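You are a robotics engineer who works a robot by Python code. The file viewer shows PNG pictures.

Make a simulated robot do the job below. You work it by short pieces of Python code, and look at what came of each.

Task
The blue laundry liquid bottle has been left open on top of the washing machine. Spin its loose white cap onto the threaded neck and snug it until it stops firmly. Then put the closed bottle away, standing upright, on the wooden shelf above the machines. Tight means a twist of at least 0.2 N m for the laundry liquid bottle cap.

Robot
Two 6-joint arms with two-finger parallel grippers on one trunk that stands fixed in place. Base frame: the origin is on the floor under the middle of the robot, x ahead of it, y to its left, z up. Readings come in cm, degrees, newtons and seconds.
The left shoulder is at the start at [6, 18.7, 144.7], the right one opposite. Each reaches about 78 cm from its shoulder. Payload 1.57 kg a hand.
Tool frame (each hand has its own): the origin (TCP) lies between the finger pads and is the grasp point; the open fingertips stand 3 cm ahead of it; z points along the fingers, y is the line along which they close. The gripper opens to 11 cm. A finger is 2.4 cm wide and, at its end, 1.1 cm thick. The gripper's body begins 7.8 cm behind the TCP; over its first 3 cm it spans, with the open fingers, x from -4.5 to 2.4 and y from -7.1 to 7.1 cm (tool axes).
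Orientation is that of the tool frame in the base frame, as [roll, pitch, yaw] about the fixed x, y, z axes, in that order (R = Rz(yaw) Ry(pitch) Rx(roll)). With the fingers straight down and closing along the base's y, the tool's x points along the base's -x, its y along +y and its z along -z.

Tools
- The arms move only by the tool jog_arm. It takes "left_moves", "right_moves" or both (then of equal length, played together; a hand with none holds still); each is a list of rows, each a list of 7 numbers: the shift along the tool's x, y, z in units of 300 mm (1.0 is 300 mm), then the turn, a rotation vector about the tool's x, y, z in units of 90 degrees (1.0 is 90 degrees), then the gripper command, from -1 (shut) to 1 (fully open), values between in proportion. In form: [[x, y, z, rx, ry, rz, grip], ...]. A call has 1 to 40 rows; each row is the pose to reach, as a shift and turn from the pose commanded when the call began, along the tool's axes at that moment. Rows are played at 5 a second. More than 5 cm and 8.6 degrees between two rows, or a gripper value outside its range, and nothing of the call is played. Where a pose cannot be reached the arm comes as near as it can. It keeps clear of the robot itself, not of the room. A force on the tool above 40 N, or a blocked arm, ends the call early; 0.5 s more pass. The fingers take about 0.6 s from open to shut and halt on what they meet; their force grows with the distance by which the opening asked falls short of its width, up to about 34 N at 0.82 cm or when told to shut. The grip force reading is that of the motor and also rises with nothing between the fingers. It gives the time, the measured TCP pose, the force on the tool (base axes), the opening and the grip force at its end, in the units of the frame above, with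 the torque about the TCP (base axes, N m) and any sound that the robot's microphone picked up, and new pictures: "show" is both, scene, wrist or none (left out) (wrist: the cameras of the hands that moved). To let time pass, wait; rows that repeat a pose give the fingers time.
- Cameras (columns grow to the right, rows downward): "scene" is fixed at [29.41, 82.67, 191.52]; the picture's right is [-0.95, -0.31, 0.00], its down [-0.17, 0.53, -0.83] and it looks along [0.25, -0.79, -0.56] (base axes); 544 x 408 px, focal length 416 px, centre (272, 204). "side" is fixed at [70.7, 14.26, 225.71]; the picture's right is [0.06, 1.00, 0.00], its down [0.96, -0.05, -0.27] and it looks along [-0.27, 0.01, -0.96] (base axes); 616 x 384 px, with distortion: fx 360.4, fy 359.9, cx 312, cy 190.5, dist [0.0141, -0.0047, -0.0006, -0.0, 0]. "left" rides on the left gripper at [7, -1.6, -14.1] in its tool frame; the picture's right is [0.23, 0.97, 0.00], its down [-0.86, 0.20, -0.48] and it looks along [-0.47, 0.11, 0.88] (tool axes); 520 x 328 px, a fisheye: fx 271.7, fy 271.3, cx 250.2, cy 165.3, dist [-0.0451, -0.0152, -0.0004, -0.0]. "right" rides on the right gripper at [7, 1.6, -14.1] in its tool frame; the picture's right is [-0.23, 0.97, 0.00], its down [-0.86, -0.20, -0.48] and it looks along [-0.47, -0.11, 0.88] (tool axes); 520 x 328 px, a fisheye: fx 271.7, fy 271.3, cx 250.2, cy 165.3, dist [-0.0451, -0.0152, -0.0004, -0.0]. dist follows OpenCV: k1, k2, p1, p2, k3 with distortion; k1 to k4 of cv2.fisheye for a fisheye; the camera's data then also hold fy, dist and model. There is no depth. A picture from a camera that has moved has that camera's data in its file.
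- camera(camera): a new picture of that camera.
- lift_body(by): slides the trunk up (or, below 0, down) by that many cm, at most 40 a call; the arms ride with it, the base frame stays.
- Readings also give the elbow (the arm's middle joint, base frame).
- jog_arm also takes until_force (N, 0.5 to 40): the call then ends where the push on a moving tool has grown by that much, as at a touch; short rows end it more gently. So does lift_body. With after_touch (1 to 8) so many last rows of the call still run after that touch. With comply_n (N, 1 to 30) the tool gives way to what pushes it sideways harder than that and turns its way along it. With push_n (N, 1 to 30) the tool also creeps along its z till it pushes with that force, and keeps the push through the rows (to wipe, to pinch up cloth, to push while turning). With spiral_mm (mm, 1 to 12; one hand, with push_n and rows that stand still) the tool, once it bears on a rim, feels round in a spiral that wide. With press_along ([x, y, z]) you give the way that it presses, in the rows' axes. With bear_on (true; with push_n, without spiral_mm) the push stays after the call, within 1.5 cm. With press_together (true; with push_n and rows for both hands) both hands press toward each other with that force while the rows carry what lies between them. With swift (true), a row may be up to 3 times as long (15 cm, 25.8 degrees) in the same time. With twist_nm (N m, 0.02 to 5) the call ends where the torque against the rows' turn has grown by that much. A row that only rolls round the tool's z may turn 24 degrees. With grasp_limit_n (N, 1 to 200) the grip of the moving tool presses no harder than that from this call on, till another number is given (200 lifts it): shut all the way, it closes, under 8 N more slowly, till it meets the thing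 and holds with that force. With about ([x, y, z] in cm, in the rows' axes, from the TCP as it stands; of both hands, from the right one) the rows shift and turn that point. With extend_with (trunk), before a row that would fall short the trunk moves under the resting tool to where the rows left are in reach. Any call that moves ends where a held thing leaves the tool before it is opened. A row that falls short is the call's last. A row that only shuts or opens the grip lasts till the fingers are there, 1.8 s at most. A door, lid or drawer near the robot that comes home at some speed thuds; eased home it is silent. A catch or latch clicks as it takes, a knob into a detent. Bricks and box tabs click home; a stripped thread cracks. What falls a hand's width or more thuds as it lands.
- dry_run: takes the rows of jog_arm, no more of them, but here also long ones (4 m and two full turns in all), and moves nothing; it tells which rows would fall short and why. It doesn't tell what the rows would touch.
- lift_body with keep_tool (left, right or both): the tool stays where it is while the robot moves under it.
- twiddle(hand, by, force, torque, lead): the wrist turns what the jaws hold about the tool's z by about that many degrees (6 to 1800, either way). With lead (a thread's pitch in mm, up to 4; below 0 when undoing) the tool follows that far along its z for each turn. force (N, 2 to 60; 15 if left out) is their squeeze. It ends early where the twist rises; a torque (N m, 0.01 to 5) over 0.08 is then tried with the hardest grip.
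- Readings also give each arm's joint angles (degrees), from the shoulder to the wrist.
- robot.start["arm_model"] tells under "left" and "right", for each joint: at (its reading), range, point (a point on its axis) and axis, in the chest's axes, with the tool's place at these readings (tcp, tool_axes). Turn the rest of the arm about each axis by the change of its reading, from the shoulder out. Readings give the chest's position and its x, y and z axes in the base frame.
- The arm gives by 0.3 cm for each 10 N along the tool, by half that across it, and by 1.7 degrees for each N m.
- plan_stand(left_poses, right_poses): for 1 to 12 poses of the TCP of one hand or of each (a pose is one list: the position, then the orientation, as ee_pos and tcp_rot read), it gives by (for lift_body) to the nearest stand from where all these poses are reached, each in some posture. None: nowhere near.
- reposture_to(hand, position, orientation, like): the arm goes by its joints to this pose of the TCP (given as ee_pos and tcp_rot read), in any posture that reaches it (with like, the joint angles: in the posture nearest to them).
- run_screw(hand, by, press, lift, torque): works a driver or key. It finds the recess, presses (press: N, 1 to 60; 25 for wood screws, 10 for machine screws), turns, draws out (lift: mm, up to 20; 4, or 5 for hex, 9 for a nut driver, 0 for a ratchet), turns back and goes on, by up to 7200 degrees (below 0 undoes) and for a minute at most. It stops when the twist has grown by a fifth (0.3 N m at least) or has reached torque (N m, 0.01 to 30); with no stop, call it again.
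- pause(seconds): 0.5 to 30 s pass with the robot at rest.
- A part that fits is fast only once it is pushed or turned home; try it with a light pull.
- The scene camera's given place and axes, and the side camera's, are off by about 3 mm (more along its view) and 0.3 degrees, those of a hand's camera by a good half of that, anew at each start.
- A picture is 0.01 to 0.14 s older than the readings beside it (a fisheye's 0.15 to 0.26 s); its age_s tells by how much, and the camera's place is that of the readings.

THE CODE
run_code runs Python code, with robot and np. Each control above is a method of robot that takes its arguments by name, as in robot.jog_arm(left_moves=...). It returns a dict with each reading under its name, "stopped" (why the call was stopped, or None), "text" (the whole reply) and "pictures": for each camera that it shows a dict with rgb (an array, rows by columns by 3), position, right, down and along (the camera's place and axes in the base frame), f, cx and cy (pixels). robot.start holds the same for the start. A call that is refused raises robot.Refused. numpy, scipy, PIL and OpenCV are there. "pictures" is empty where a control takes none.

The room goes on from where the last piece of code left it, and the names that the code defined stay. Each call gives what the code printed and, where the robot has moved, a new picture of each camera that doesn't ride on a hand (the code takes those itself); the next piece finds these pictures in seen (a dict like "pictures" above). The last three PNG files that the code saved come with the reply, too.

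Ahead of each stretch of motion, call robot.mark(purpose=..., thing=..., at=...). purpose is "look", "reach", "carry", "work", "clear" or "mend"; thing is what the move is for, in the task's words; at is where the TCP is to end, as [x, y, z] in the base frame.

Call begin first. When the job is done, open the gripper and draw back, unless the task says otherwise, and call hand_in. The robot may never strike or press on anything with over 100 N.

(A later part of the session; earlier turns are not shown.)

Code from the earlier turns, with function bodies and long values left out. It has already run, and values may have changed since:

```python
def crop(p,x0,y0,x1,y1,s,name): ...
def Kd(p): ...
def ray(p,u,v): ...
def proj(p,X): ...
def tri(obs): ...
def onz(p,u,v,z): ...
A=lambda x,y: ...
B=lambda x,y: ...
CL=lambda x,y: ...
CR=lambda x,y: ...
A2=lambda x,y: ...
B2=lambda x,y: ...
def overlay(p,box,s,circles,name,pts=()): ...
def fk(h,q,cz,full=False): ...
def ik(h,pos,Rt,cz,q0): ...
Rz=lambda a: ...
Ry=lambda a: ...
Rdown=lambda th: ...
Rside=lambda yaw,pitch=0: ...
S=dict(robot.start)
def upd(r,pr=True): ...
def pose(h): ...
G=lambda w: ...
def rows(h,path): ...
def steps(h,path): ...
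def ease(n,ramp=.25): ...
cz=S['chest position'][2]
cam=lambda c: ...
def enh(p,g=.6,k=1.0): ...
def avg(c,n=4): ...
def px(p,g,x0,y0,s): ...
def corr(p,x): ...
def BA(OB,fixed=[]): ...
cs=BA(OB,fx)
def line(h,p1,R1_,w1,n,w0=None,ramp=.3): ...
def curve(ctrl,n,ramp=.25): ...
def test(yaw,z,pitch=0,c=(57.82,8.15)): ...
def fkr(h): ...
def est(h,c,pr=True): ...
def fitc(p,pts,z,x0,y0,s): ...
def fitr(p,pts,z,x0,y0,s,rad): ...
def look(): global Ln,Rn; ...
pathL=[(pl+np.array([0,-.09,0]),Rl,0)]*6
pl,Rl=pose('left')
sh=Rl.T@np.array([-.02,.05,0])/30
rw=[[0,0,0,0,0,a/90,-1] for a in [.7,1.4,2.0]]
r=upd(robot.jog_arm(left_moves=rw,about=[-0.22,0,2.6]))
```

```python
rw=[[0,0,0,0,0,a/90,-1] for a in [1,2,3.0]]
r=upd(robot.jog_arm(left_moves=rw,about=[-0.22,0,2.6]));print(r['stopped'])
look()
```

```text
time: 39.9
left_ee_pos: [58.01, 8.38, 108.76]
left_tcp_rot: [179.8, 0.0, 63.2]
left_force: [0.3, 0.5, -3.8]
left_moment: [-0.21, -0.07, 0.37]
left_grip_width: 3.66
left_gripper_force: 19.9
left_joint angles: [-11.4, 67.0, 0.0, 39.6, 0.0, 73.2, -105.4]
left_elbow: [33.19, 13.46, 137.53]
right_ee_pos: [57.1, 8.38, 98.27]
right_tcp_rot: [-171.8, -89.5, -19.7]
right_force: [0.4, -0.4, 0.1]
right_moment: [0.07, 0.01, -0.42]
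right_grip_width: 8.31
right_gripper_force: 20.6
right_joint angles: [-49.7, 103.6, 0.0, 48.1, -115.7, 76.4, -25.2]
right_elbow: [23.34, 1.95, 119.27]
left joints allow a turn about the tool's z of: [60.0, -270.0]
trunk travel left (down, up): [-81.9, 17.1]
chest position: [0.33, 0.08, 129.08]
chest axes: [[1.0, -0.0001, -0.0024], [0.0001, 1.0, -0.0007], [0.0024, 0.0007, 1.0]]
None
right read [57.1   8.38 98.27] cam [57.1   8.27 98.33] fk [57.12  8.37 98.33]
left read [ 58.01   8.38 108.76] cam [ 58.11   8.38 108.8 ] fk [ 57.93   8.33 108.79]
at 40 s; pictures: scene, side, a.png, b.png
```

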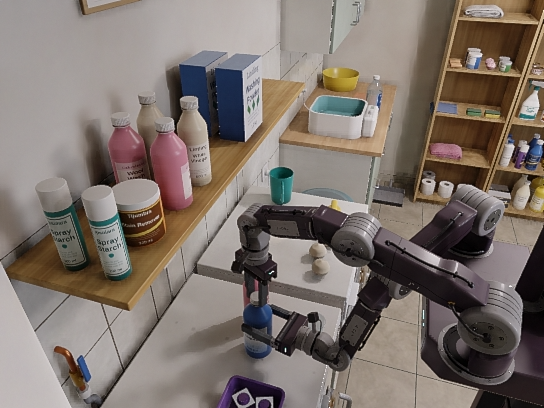

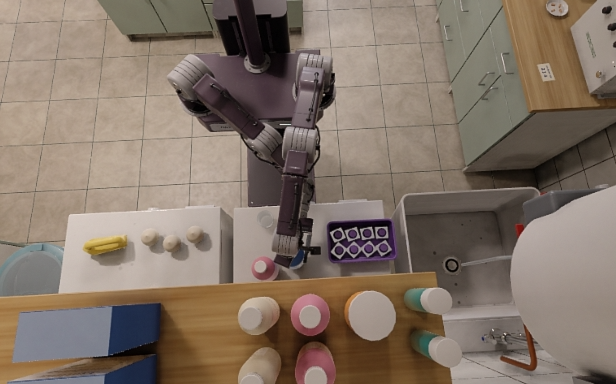

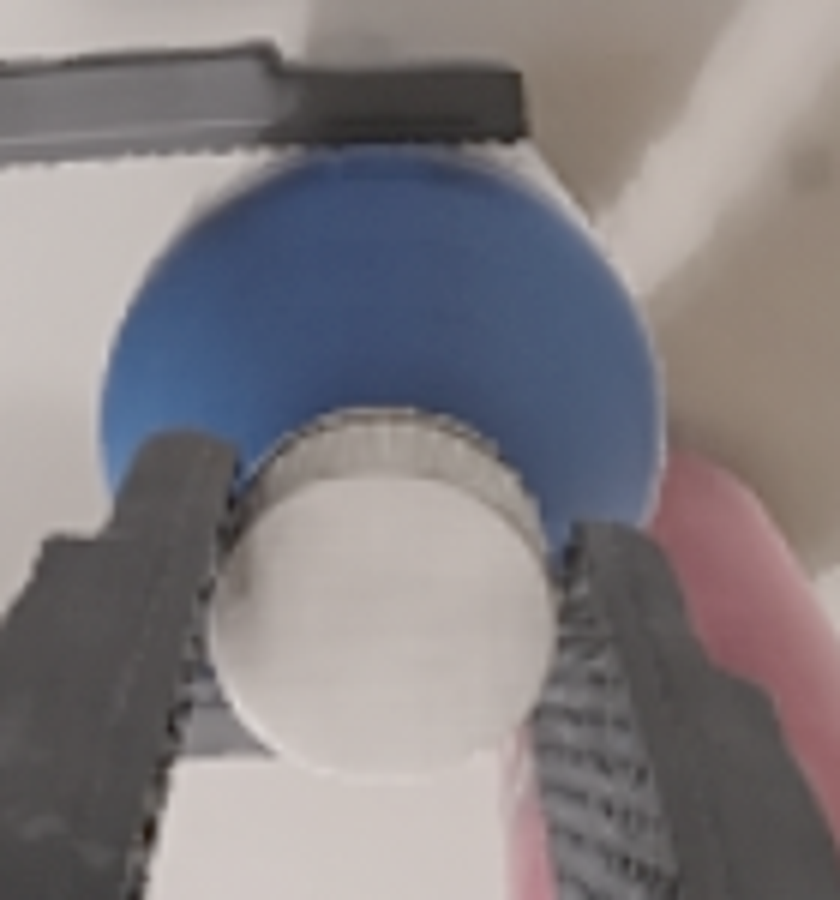

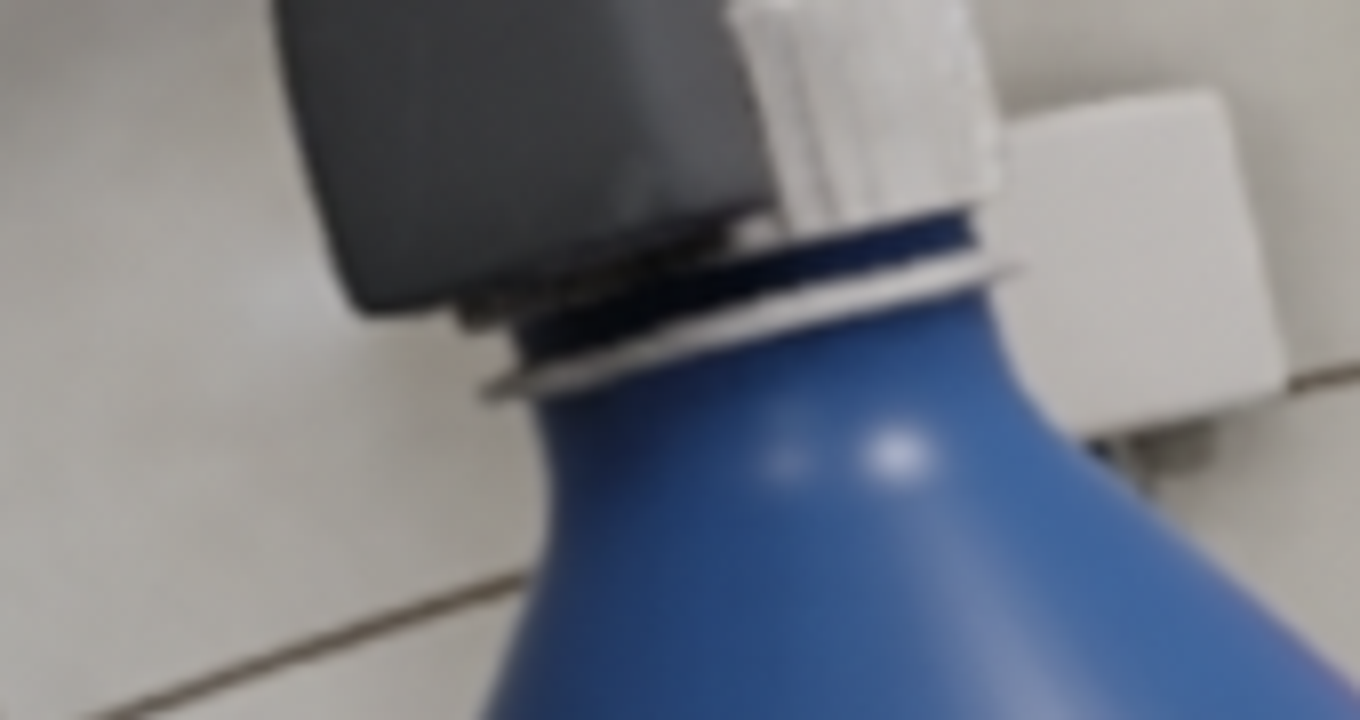

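```python
pl,Rl=pose('left')
cL,e=curve([pl,pl+[-.6,0,4.2],[50,17,117],[38,36,122]],16,.3)
pathL=[(pl,Rl,7)]+[(p,Rl,7) for p in cL]
print(np.round(cL[:7],1))
t=robot.dry_run(left_moves=rows('left',pathL))['text'];print(t,steps('left',pathL))
if t.startswith('every'):
    robot.mark(purpose='clear',thing='white cap',at=[38,36,122])
    r=upd(robot.jog_arm(left_moves=rows('left',pathL)));print(r['stopped'])
    Rn=avg('right');overlay(corr(Rn,cs['R']),(130,0,400,120),5,[],'b.png');
    pr,Rr=pose('right')
    cR,e=curve([pr,[56,9,116],[55.5,7,132],[55,-9,156],[62,-10.3,155],[73.8,-10.3,154.5]],34,.18)
    pathR=[(p,Rside(-10),0) for p in cR]
    q=S['right_joint angles']
    for p,R,w in pathR:
        q,er=ik('right',p,R,cz,q);print(p.round(1),q,er)
    print(steps('right',pathR),robot.dry_run(right_moves=rows('right',pathR+[([73.8,-10.3,151],Rside(-10),0)]))['text'])
```

```text
[[ 58.    8.4 109.1]
 [ 57.7   8.5 110.1]
 [ 57.1   9.  111.7]
 [ 55.8  10.3 113.4]
 [ 53.9  12.4 114.9]
 [ 51.9  15.  115.9]
 [ 50.   17.7 116.8]]
every row is in reach (np.float64(3.41), np.float64(0.0))
time: 44.0
left_ee_pos: [38.06, 36.28, 122.18]
left_tcp_rot: [179.8, 0.1, 62.6]
left_force: [0.0, 0.6, -0.1]
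left_moment: [-0.01, 0.0, 0.04]
left_grip_width: 6.96
left_gripper_force: 0.2
left_joint angles: [28.7, 19.0, 0.0, 98.2, 0.2, 62.8, -146.1]
left_elbow: [17.08, 24.66, 155.05]
right_ee_pos: [57.11, 8.6, 98.31]
right_tcp_rot: [177.2, -89.7, -7.9]
right_force: [-0.7, -0.3, 0.8]
right_moment: [0.01, -0.04, -0.01]
right_grip_width: 8.31
right_gripper_force: 20.3
right_joint angles: [-49.4, 103.7, 0.0, 48.4, -116.8, 76.4, -24.6]
right_elbow: [23.59, 1.67, 119.29]
left joints allow a turn about the tool's z of: [20.0, -310.0]
trunk travel left (down, up): [-81.9, 17.1]
chest position: [0.13, 0.24, 129.03]
chest axes: [[1.0, 0.0, -0.0013], [0.0, 1.0, -0.0014], [0.0013, 0.0014, 1.0]]
None
[57.1  8.6 98.5] [ -49.3  103.5    0.    49.  -117.8   76.3  -24.2] 0.0
[57.1  8.6 99.2] [ -49.3  101.6    0.    51.8 -118.    76.8  -23.3] 0.0
[ 57.    8.6 100.4] [ -49.4   98.5    0.    56.2 -118.1   77.4  -22.2] 0.0
[ 56.9   8.7 102. ] [ -49.5   94.6    0.    61.4 -118.2   78.1  -21. ] 0.0
[ 56.8   8.7 104.1] [ -49.7   89.9    0.    67.2 -118.3   78.7  -20. ] 0.0
[ 56.6   8.7 106.6] [ -49.9   84.5    0.    73.3 -118.3   79.1  -19.5] 0.0
[ 56.4   8.7 109.4] [ -50.    78.8    0.    79.  -118.1   79.1  -19.4] 0.0
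[ 56.3   8.7 112.3] [ -50.2   73.4    0.    83.9 -117.9   78.9  -20. ] 0.0
[ 56.1   8.6 115.1] [ -50.3   68.2    0.    88.  -117.6   78.4  -21. ] 0.0
[ 56.    8.5 117.9] [ -50.3   63.1    0.    91.5 -117.2   77.7  -22.5] 0.0
[ 55.9   8.3 120.7] [ -50.3   58.1    0.    94.4 -116.8   76.8  -24.3] 0.0
[ 55.8   8.1 123.5] [ -50.2   53.2    0.    96.9 -116.4   75.6  -26.6] 0.0
[ 55.7   7.6 126.3] [ -49.8   48.3    0.    99.1 -116.1   74.3  -28.9] 0.0
[ 55.6   6.8 129. ] [ -49.2   43.4    0.   101.5 -116.    72.8  -31.2] 0.0
[ 55.5   5.8 131.7] [ -48.3   38.5    0.   103.6 -116.    71.2  -33.5] 0.0
[ 55.5   4.7 134.3] [ -47.2   33.7    0.   105.5 -116.    69.3  -36. ] 0.0
[ 55.4   3.4 136.8] [ -45.9   29.     0.   107.1 -116.    67.1  -38.6] 0.0
[ 55.4   2.  139.2] [ -44.4   24.4    0.   108.3 -115.9   64.7  -41.4] 0.0
[ 55.3   0.5 141.7] [ -42.7   20.     0.   109.1 -115.6   62.   -44.5] 0.0
[ 55.2  -1.  144. ] [ -40.9   15.8    0.   109.4 -115.1   58.9  -47.8] 0.0
[ 55.2  -2.6 146.4] [ -38.8   11.9    0.   109.1 -114.3   55.6  -51.4] 0.0
[ 55.3  -4.2 148.7] [ -36.4    8.6    0.   108.  -113.    51.9  -55.5] 0.0
[ 55.6  -5.8 151. ] [ -33.7    5.9    0.   106.  -111.2   47.9  -59.9] 0.0
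[ 56.1  -7.5 153.3] [ -30.6    4.     0.   103.1 -108.9   43.5  -64.7] 0.0
[ 57.3  -9.1 155.2] [ -26.9    4.1    0.    98.6 -106.3   38.7  -69.5] 0.0
[ 59.9  -9.8 155.3] [ -23.6    8.2    0.    93.2 -106.5   35.3  -70.1] 0.0
[ 62.7 -10.1 155.1] [ -21.4   13.3    0.    86.8 -106.    32.9  -71.1] 0.0
[ 65.5 -10.2 154.9] [ -19.7   18.9    0.    79.2 -103.9   30.7  -74. ] 0.0
[ 68.  -10.3 154.8] [ -18.4   24.3    0.    71.2 -100.1   28.9  -78.5] 0.0
[ 70.1 -10.3 154.7] [-17.5  29.2   0.   63.5 -95.2  27.6 -84.2] 0.0
[ 71.7 -10.3 154.6] [-16.8  33.4   0.   56.5 -89.8  26.8 -90.3] 0.0
[ 72.9 -10.3 154.5] [-16.4  36.9   0.   50.6 -84.8  26.5 -95.9] 0.0
[ 73.6 -10.3 154.5] [-16.1  39.1   0.   46.5 -81.1  26.5 -99.9] 0.0
[ 73.8 -10.3 154.5] [ -16.1   40.     0.    45.   -79.8   26.5 -101.4] 0.0
(np.float64(2.83), np.float64(0.76)) every row is in reach
at 44 s; pictures: scene, side, b.png
```

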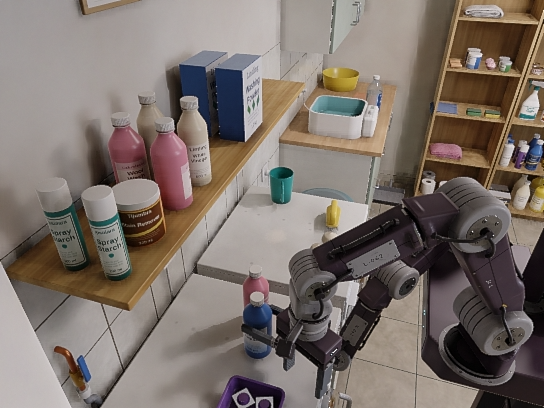

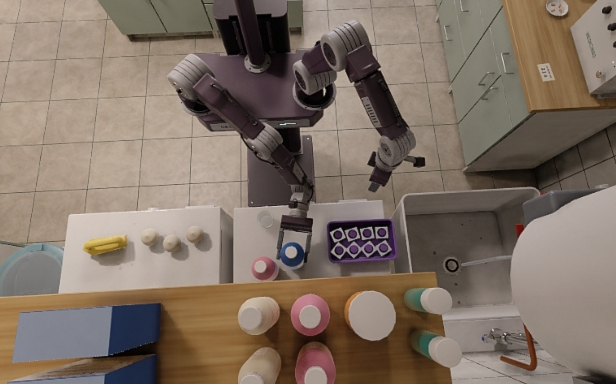

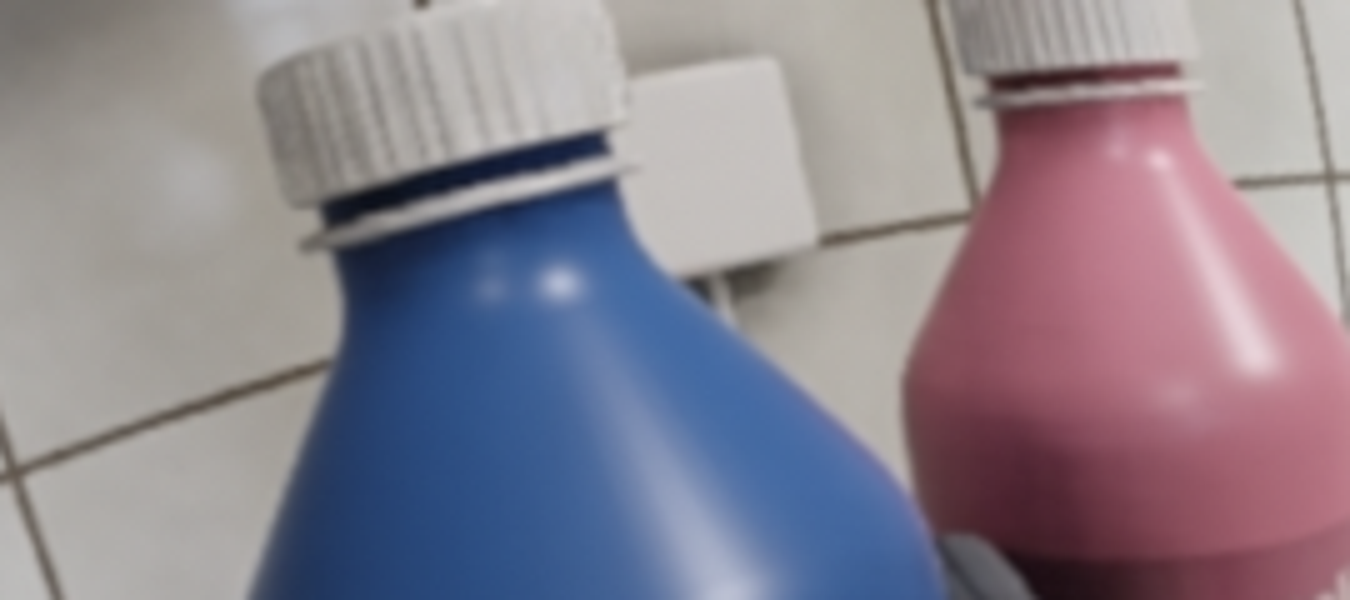

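```python
cR,e=curve([pr,[56,9,116],[55.5,7,132],[56,-8,154],[60,-10,155]],28,.22)
pathR=[(p,Rside(-10),0) for p in cR]
robot.mark(purpose='carry',thing='blue laundry liquid bottle',at=[60,-10,155])
r=upd(robot.jog_arm(right_moves=rows('right',pathR),grasp_limit_n=32));print(r['stopped'])
Rn=avg('right');est('right',Rn)
overlay(corr(Rn,cs['R']),(0,0,520,328),2,[(74.8,-10.5,138.2,4.2),(74.5,3.3,150,3.4)],'b.png',[(71.2,-20.7,158.9),(71.2,-20.7,150)]);
s_=cam('scene');p,R=pose('right');b=p+.8*R[:,2]
overlay(corr(s_,cs['sc']),(160,30,340,210),5,[(b[0],b[1],b[2]-13.4,4.0),(74.8,-10.5,138.2,4.2)],'a.png');
```

```text
time: 50.7
left_ee_pos: [38.08, 36.17, 122.01]
left_tcp_rot: [179.9, 0.1, 62.6]
left_force: [0.5, -0.7, -0.4]
left_moment: [0.04, -0.03, 0.0]
left_grip_width: 6.96
left_gripper_force: 0.1
left_joint angles: [28.8, 19.0, 0.0, 98.2, 0.2, 62.7, -146.2]
left_elbow: [17.08, 24.66, 155.05]
right_ee_pos: [60.06, -10.36, 154.92]
right_tcp_rot: [-155.0, -89.8, -35.1]
right_force: [-0.7, 0.6, -6.0]
right_moment: [0.01, 0.1, 0.01]
right_grip_width: 8.3
right_gripper_force: 33.3
right_joint angles: [-22.6, 7.6, 0.0, 94.4, -107.8, 34.6, -68.4]
right_elbow: [12.52, -15.96, 156.94]
right joints allow a turn about the tool's z of: [240.0, -100.0]
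trunk travel left (down, up): [-81.9, 17.1]
chest position: [0.11, 0.12, 129.15]
chest axes: [[1.0, 0.0, -0.0017], [0.0, 1.0, -0.0006], [0.0017, 0.0006, 1.0]]
None
right read [ 60.06 -10.36 154.92] cam [ 60.12 -10.48 154.93] fk [ 59.91 -10.51 155.  ]
at 51 s; pictures: scene, side, b.png, a.png
```

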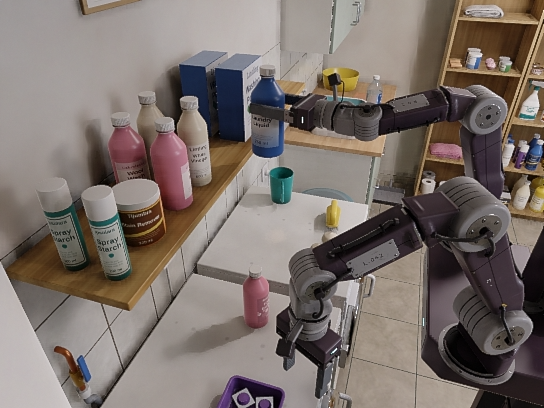

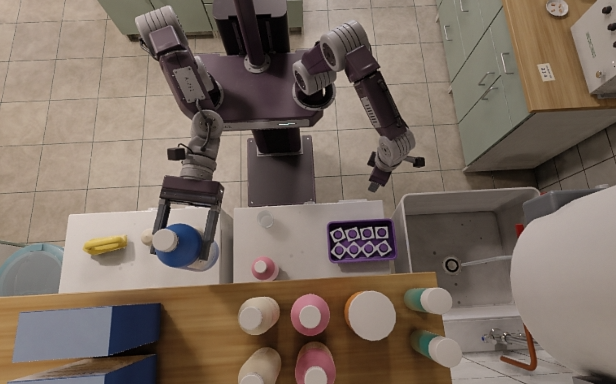

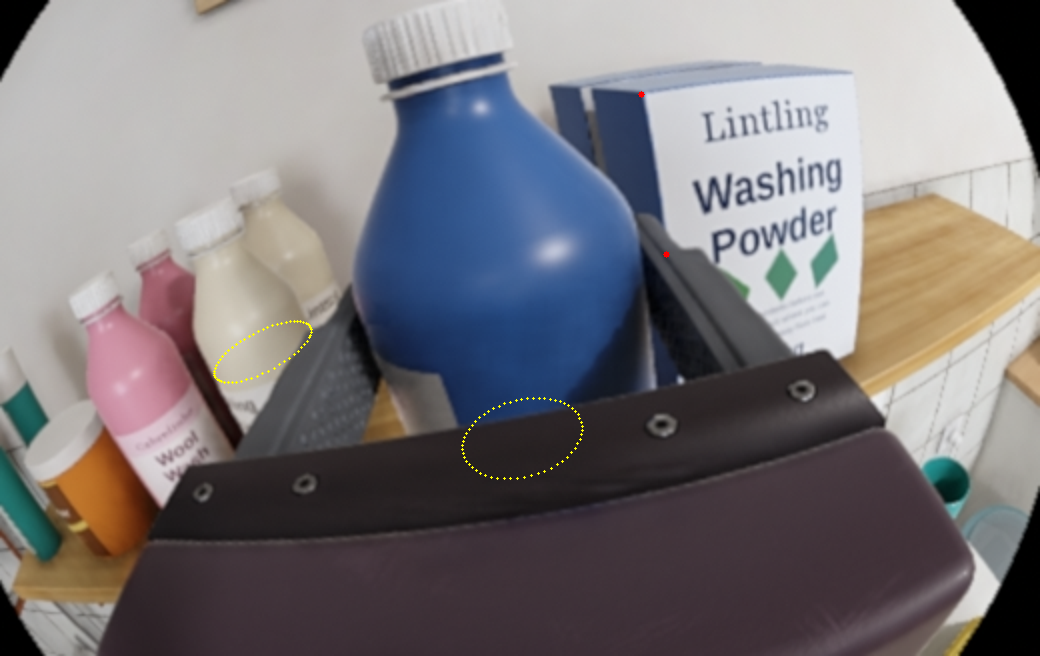

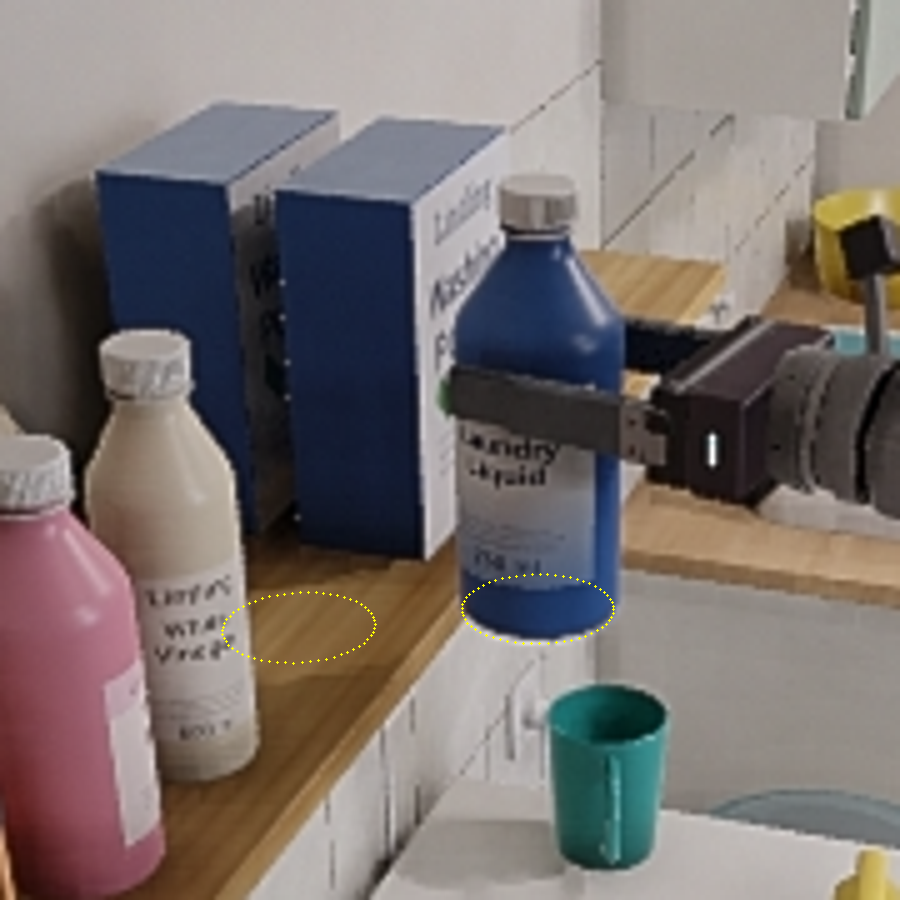

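```python
pr,Rr=pose('right')
cR,e=curve([pr,[68,-10.3,154.6],[74.2,-10.3,154.2],[74.2,-10.3,152.6]],11,.35)
robot.mark(purpose='carry',thing='blue laundry liquid bottle',at=[74.2,-10.3,151.6])
r=upd(robot.jog_arm(right_moves=rows('right',[(p,Rr,0) for p in cR])),False);print(r['stopped'],S['right_ee_pos'],S['right_force'])
if not r['stopped']:
    pr,Rr=pose('right')
    r=upd(robot.jog_arm(right_moves=rows('right',[(pr-[0,0,d],Rr,0) for d in np.arange(.2,2.1,.2)]),until_force=5));print(r['stopped'])
s_=cam('scene');crop(s_,160,30,340,210,5,'a.png');crop(cam('side'),100,220,300,384,5,'b.png')
```

```text
None [74.36, -10.1, 152.49] [-0.9, 0.3, -4.7]
time: 56.1
left_ee_pos: [38.1, 36.19, 121.99]
left_tcp_rot: [179.9, 0.1, 62.6]
left_force: [0.2, -0.1, -1.3]
left_moment: [-0.02, -0.04, 0.03]
left_grip_width: 6.96
left_gripper_force: 0.1
left_joint angles: [28.8, 18.9, 0.0, 98.3, 0.2, 62.7, -146.2]
left_elbow: [16.64, 24.51, 155.09]
right_ee_pos: [74.22, -10.06, 151.26]
right_tcp_rot: [-163.8, -89.9, -26.3]
right_force: [-0.7, 0.0, -4.6]
right_moment: [0.01, 0.04, -0.03]
right_grip_width: 8.3
right_gripper_force: 33.3
right_joint angles: [-16.2, 38.7, 0.0, 53.9, -95.1, 26.4, -84.1]
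right_elbow: [26.11, -12.9, 149.19]
right joints allow a turn about the tool's z of: [250.0, -90.0]
trunk travel left (down, up): [-81.9, 17.1]
chest position: [0.33, 0.06, 129.11]
chest axes: [[1.0, 0.0, -0.0022], [0.0, 1.0, -0.0008], [0.0022, 0.0008, 1.0]]
stopped in row 10 (right hand): the force on the tool changed by as much as was asked; the commanded pose now lies on the row's line, as far along as the tool got
stopped in row 10 (right hand): the force on the tool changed by as much as was asked; the commanded pose now lies on the row's line, as far along as the tool got
at 56 s; pictures: scene, side, a.png, b.png
```

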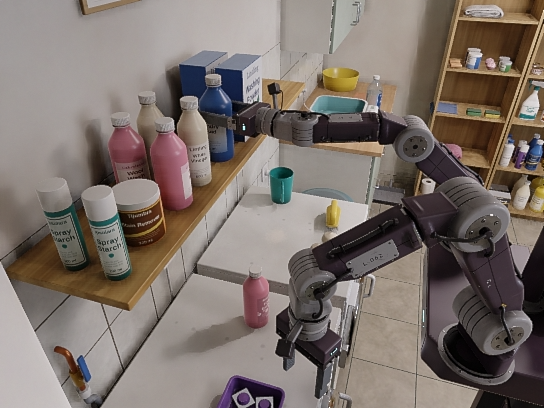

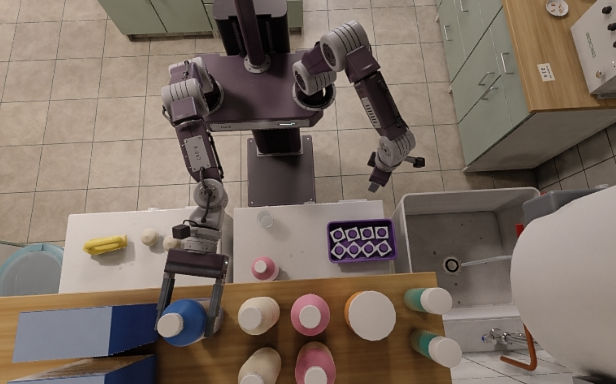

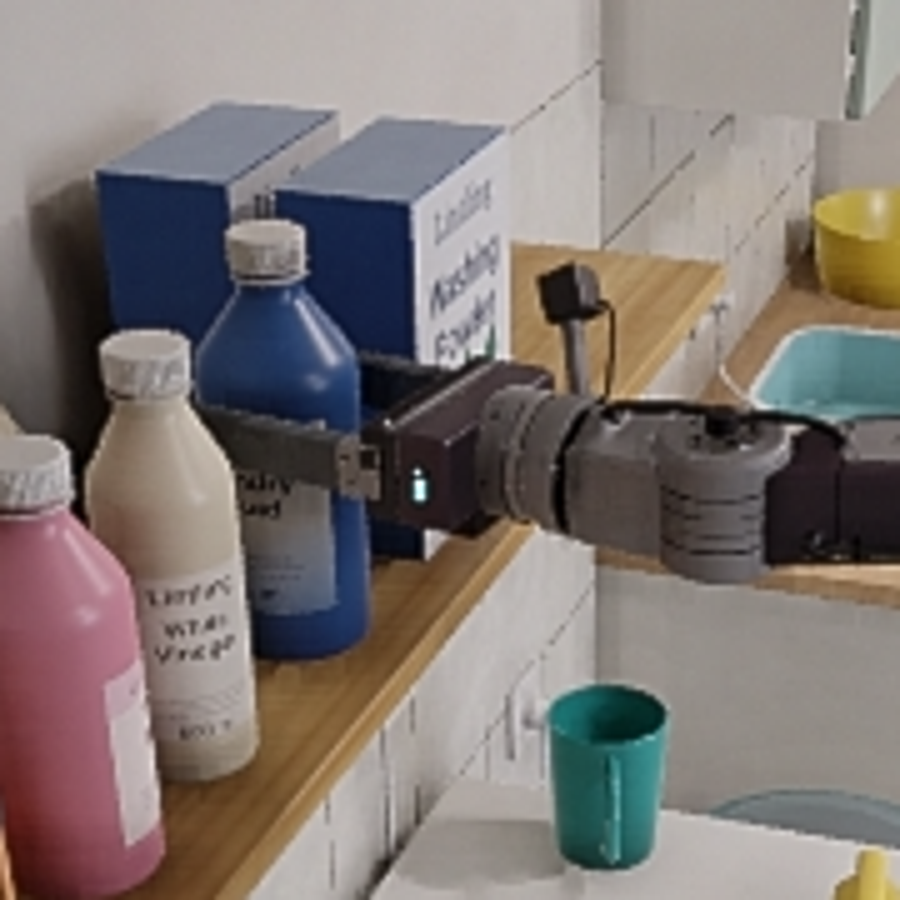

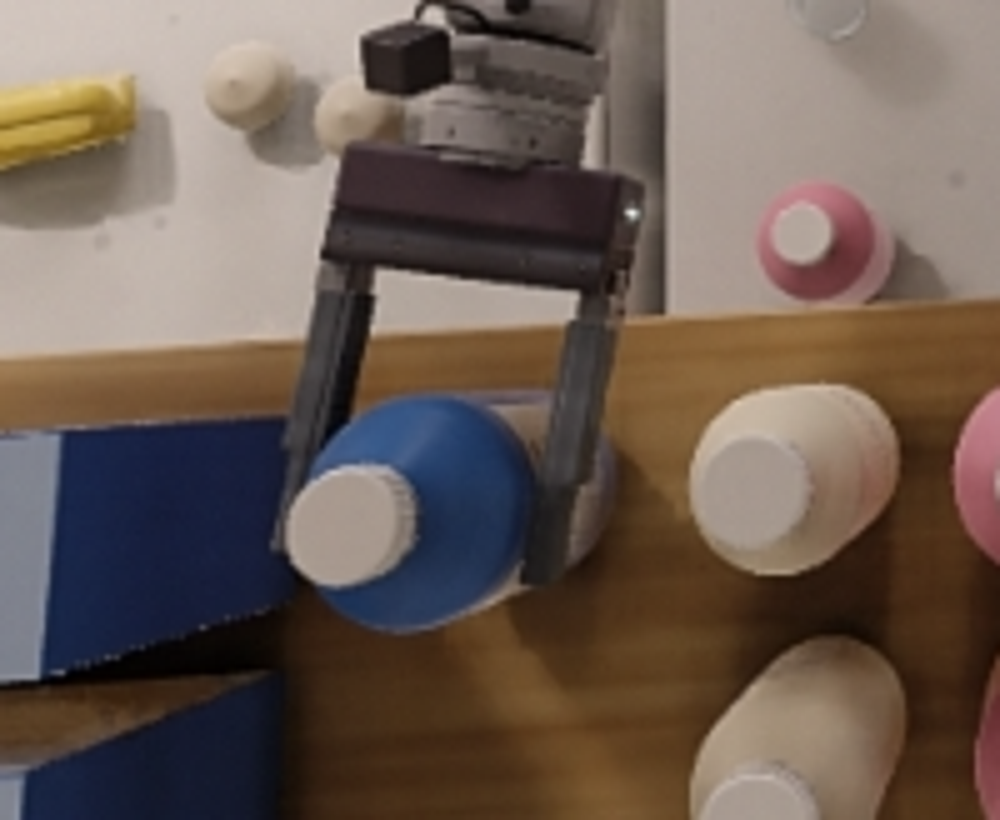

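```python
pr,Rr=pose('right');p0=pr-[0,0,.15]
pathR=[(p0,Rr,0),(p0,Rr,10.8)]+[(p0-18*s*Rr[:,2],Rr,10.8) for s in ease(11,.4)]
robot.mark(purpose='clear',thing='blue laundry liquid bottle',at=[float(x) for x in pathR[-1][0]])
r=upd(robot.jog_arm(right_moves=rows('right',pathR)));print(r['stopped'])
s_,d_=cam('scene'),cam('side');crop(s_,160,30,340,210,5,'a.png');crop(d_,100,220,300,384,5,'b.png');crop(cam('right'),0,0,520,328,2,'c.png')
```

```text
time: 60.1
left_ee_pos: [38.03, 36.2, 122.02]
left_tcp_rot: [179.9, 0.1, 62.6]
left_force: [0.2, 0.1, -0.2]
left_moment: [0.01, 0.0, 0.01]
left_grip_width: 6.96
left_gripper_force: 0.0
left_joint angles: [28.8, 19.1, 0.0, 98.1, 0.2, 62.8, -146.1]
left_elbow: [16.86, 24.74, 154.89]
right_ee_pos: [56.46, -6.9, 150.94]
right_tcp_rot: [174.8, -89.9, -4.7]
right_force: [0.0, 0.2, -1.4]
right_moment: [-0.01, -0.03, -0.01]
right_grip_width: 10.79
right_gripper_force: 0.1
right_joint angles: [-31.1, 5.7, 0.0, 105.7, -112.6, 45.4, -59.3]
right_elbow: [11.24, -15.6, 157.11]
right joints allow a turn about the tool's z of: [230.0, -110.0]
trunk travel left (down, up): [-81.9, 17.1]
chest position: [0.14, 0.16, 129.08]
chest axes: [[1.0, 0.0, -0.0009], [0.0, 1.0, -0.0008], [0.0009, 0.0008, 1.0]]
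None
at 60 s; pictures: scene, side, a.png, b.png, c.png
```

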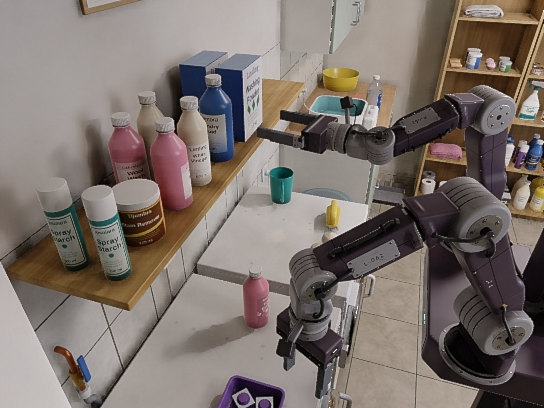

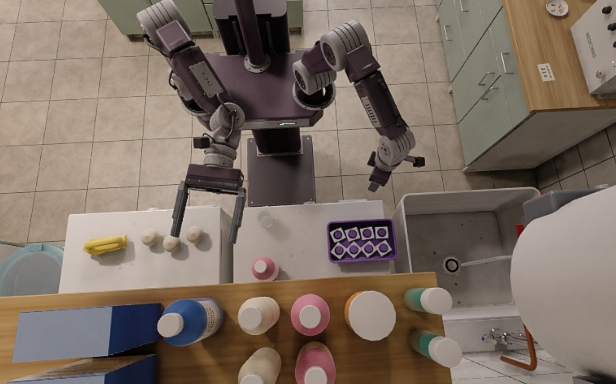

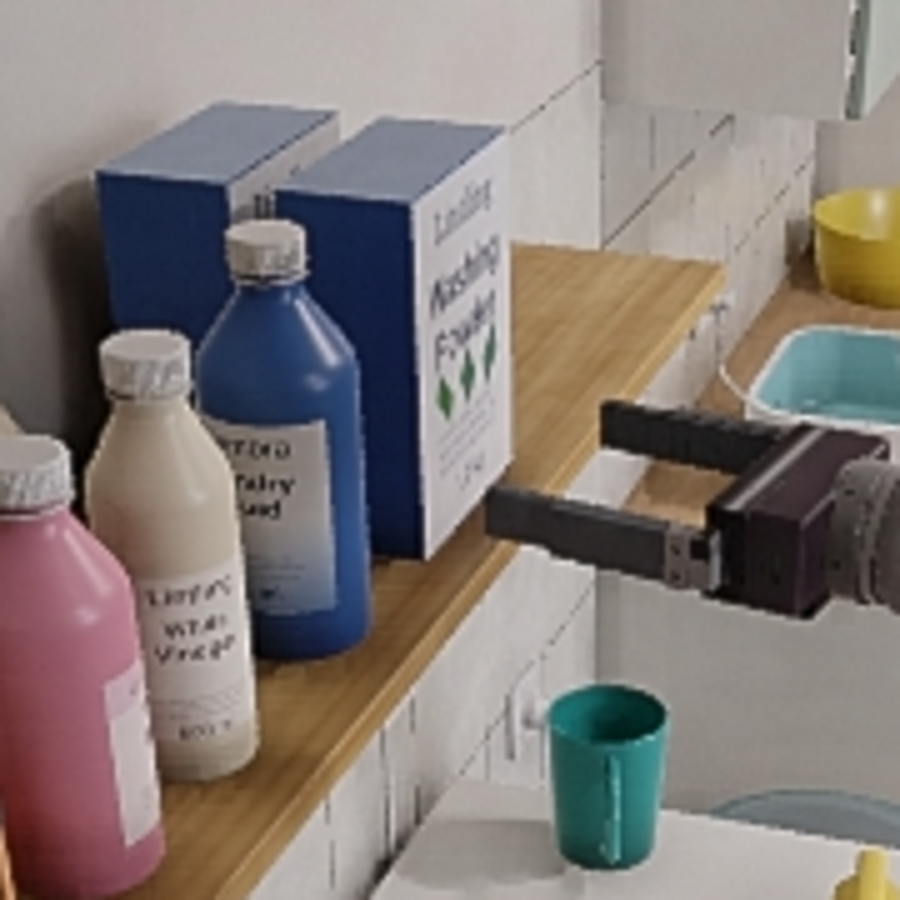

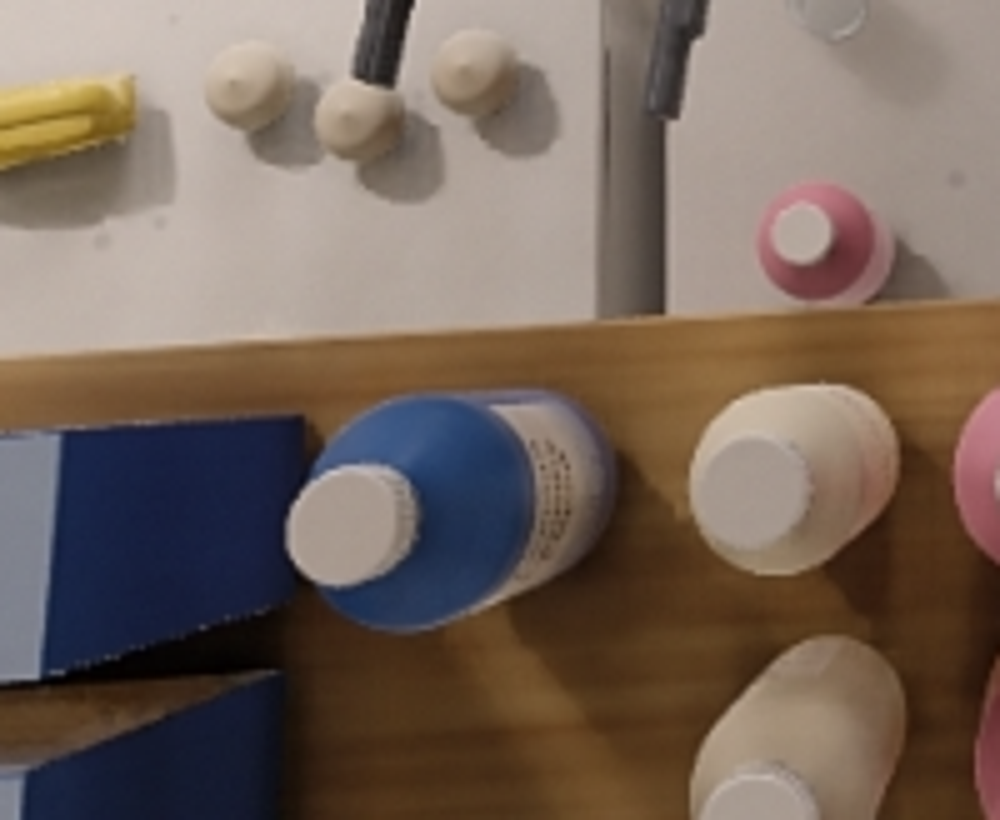

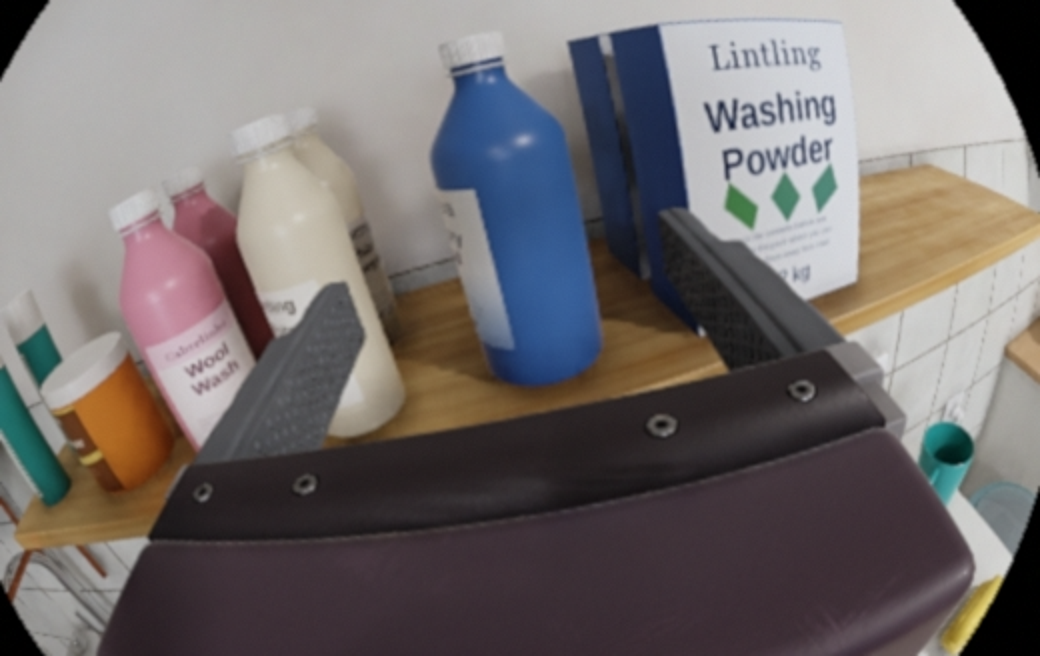

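Request:
hand_in()

```text
Handed in.
```

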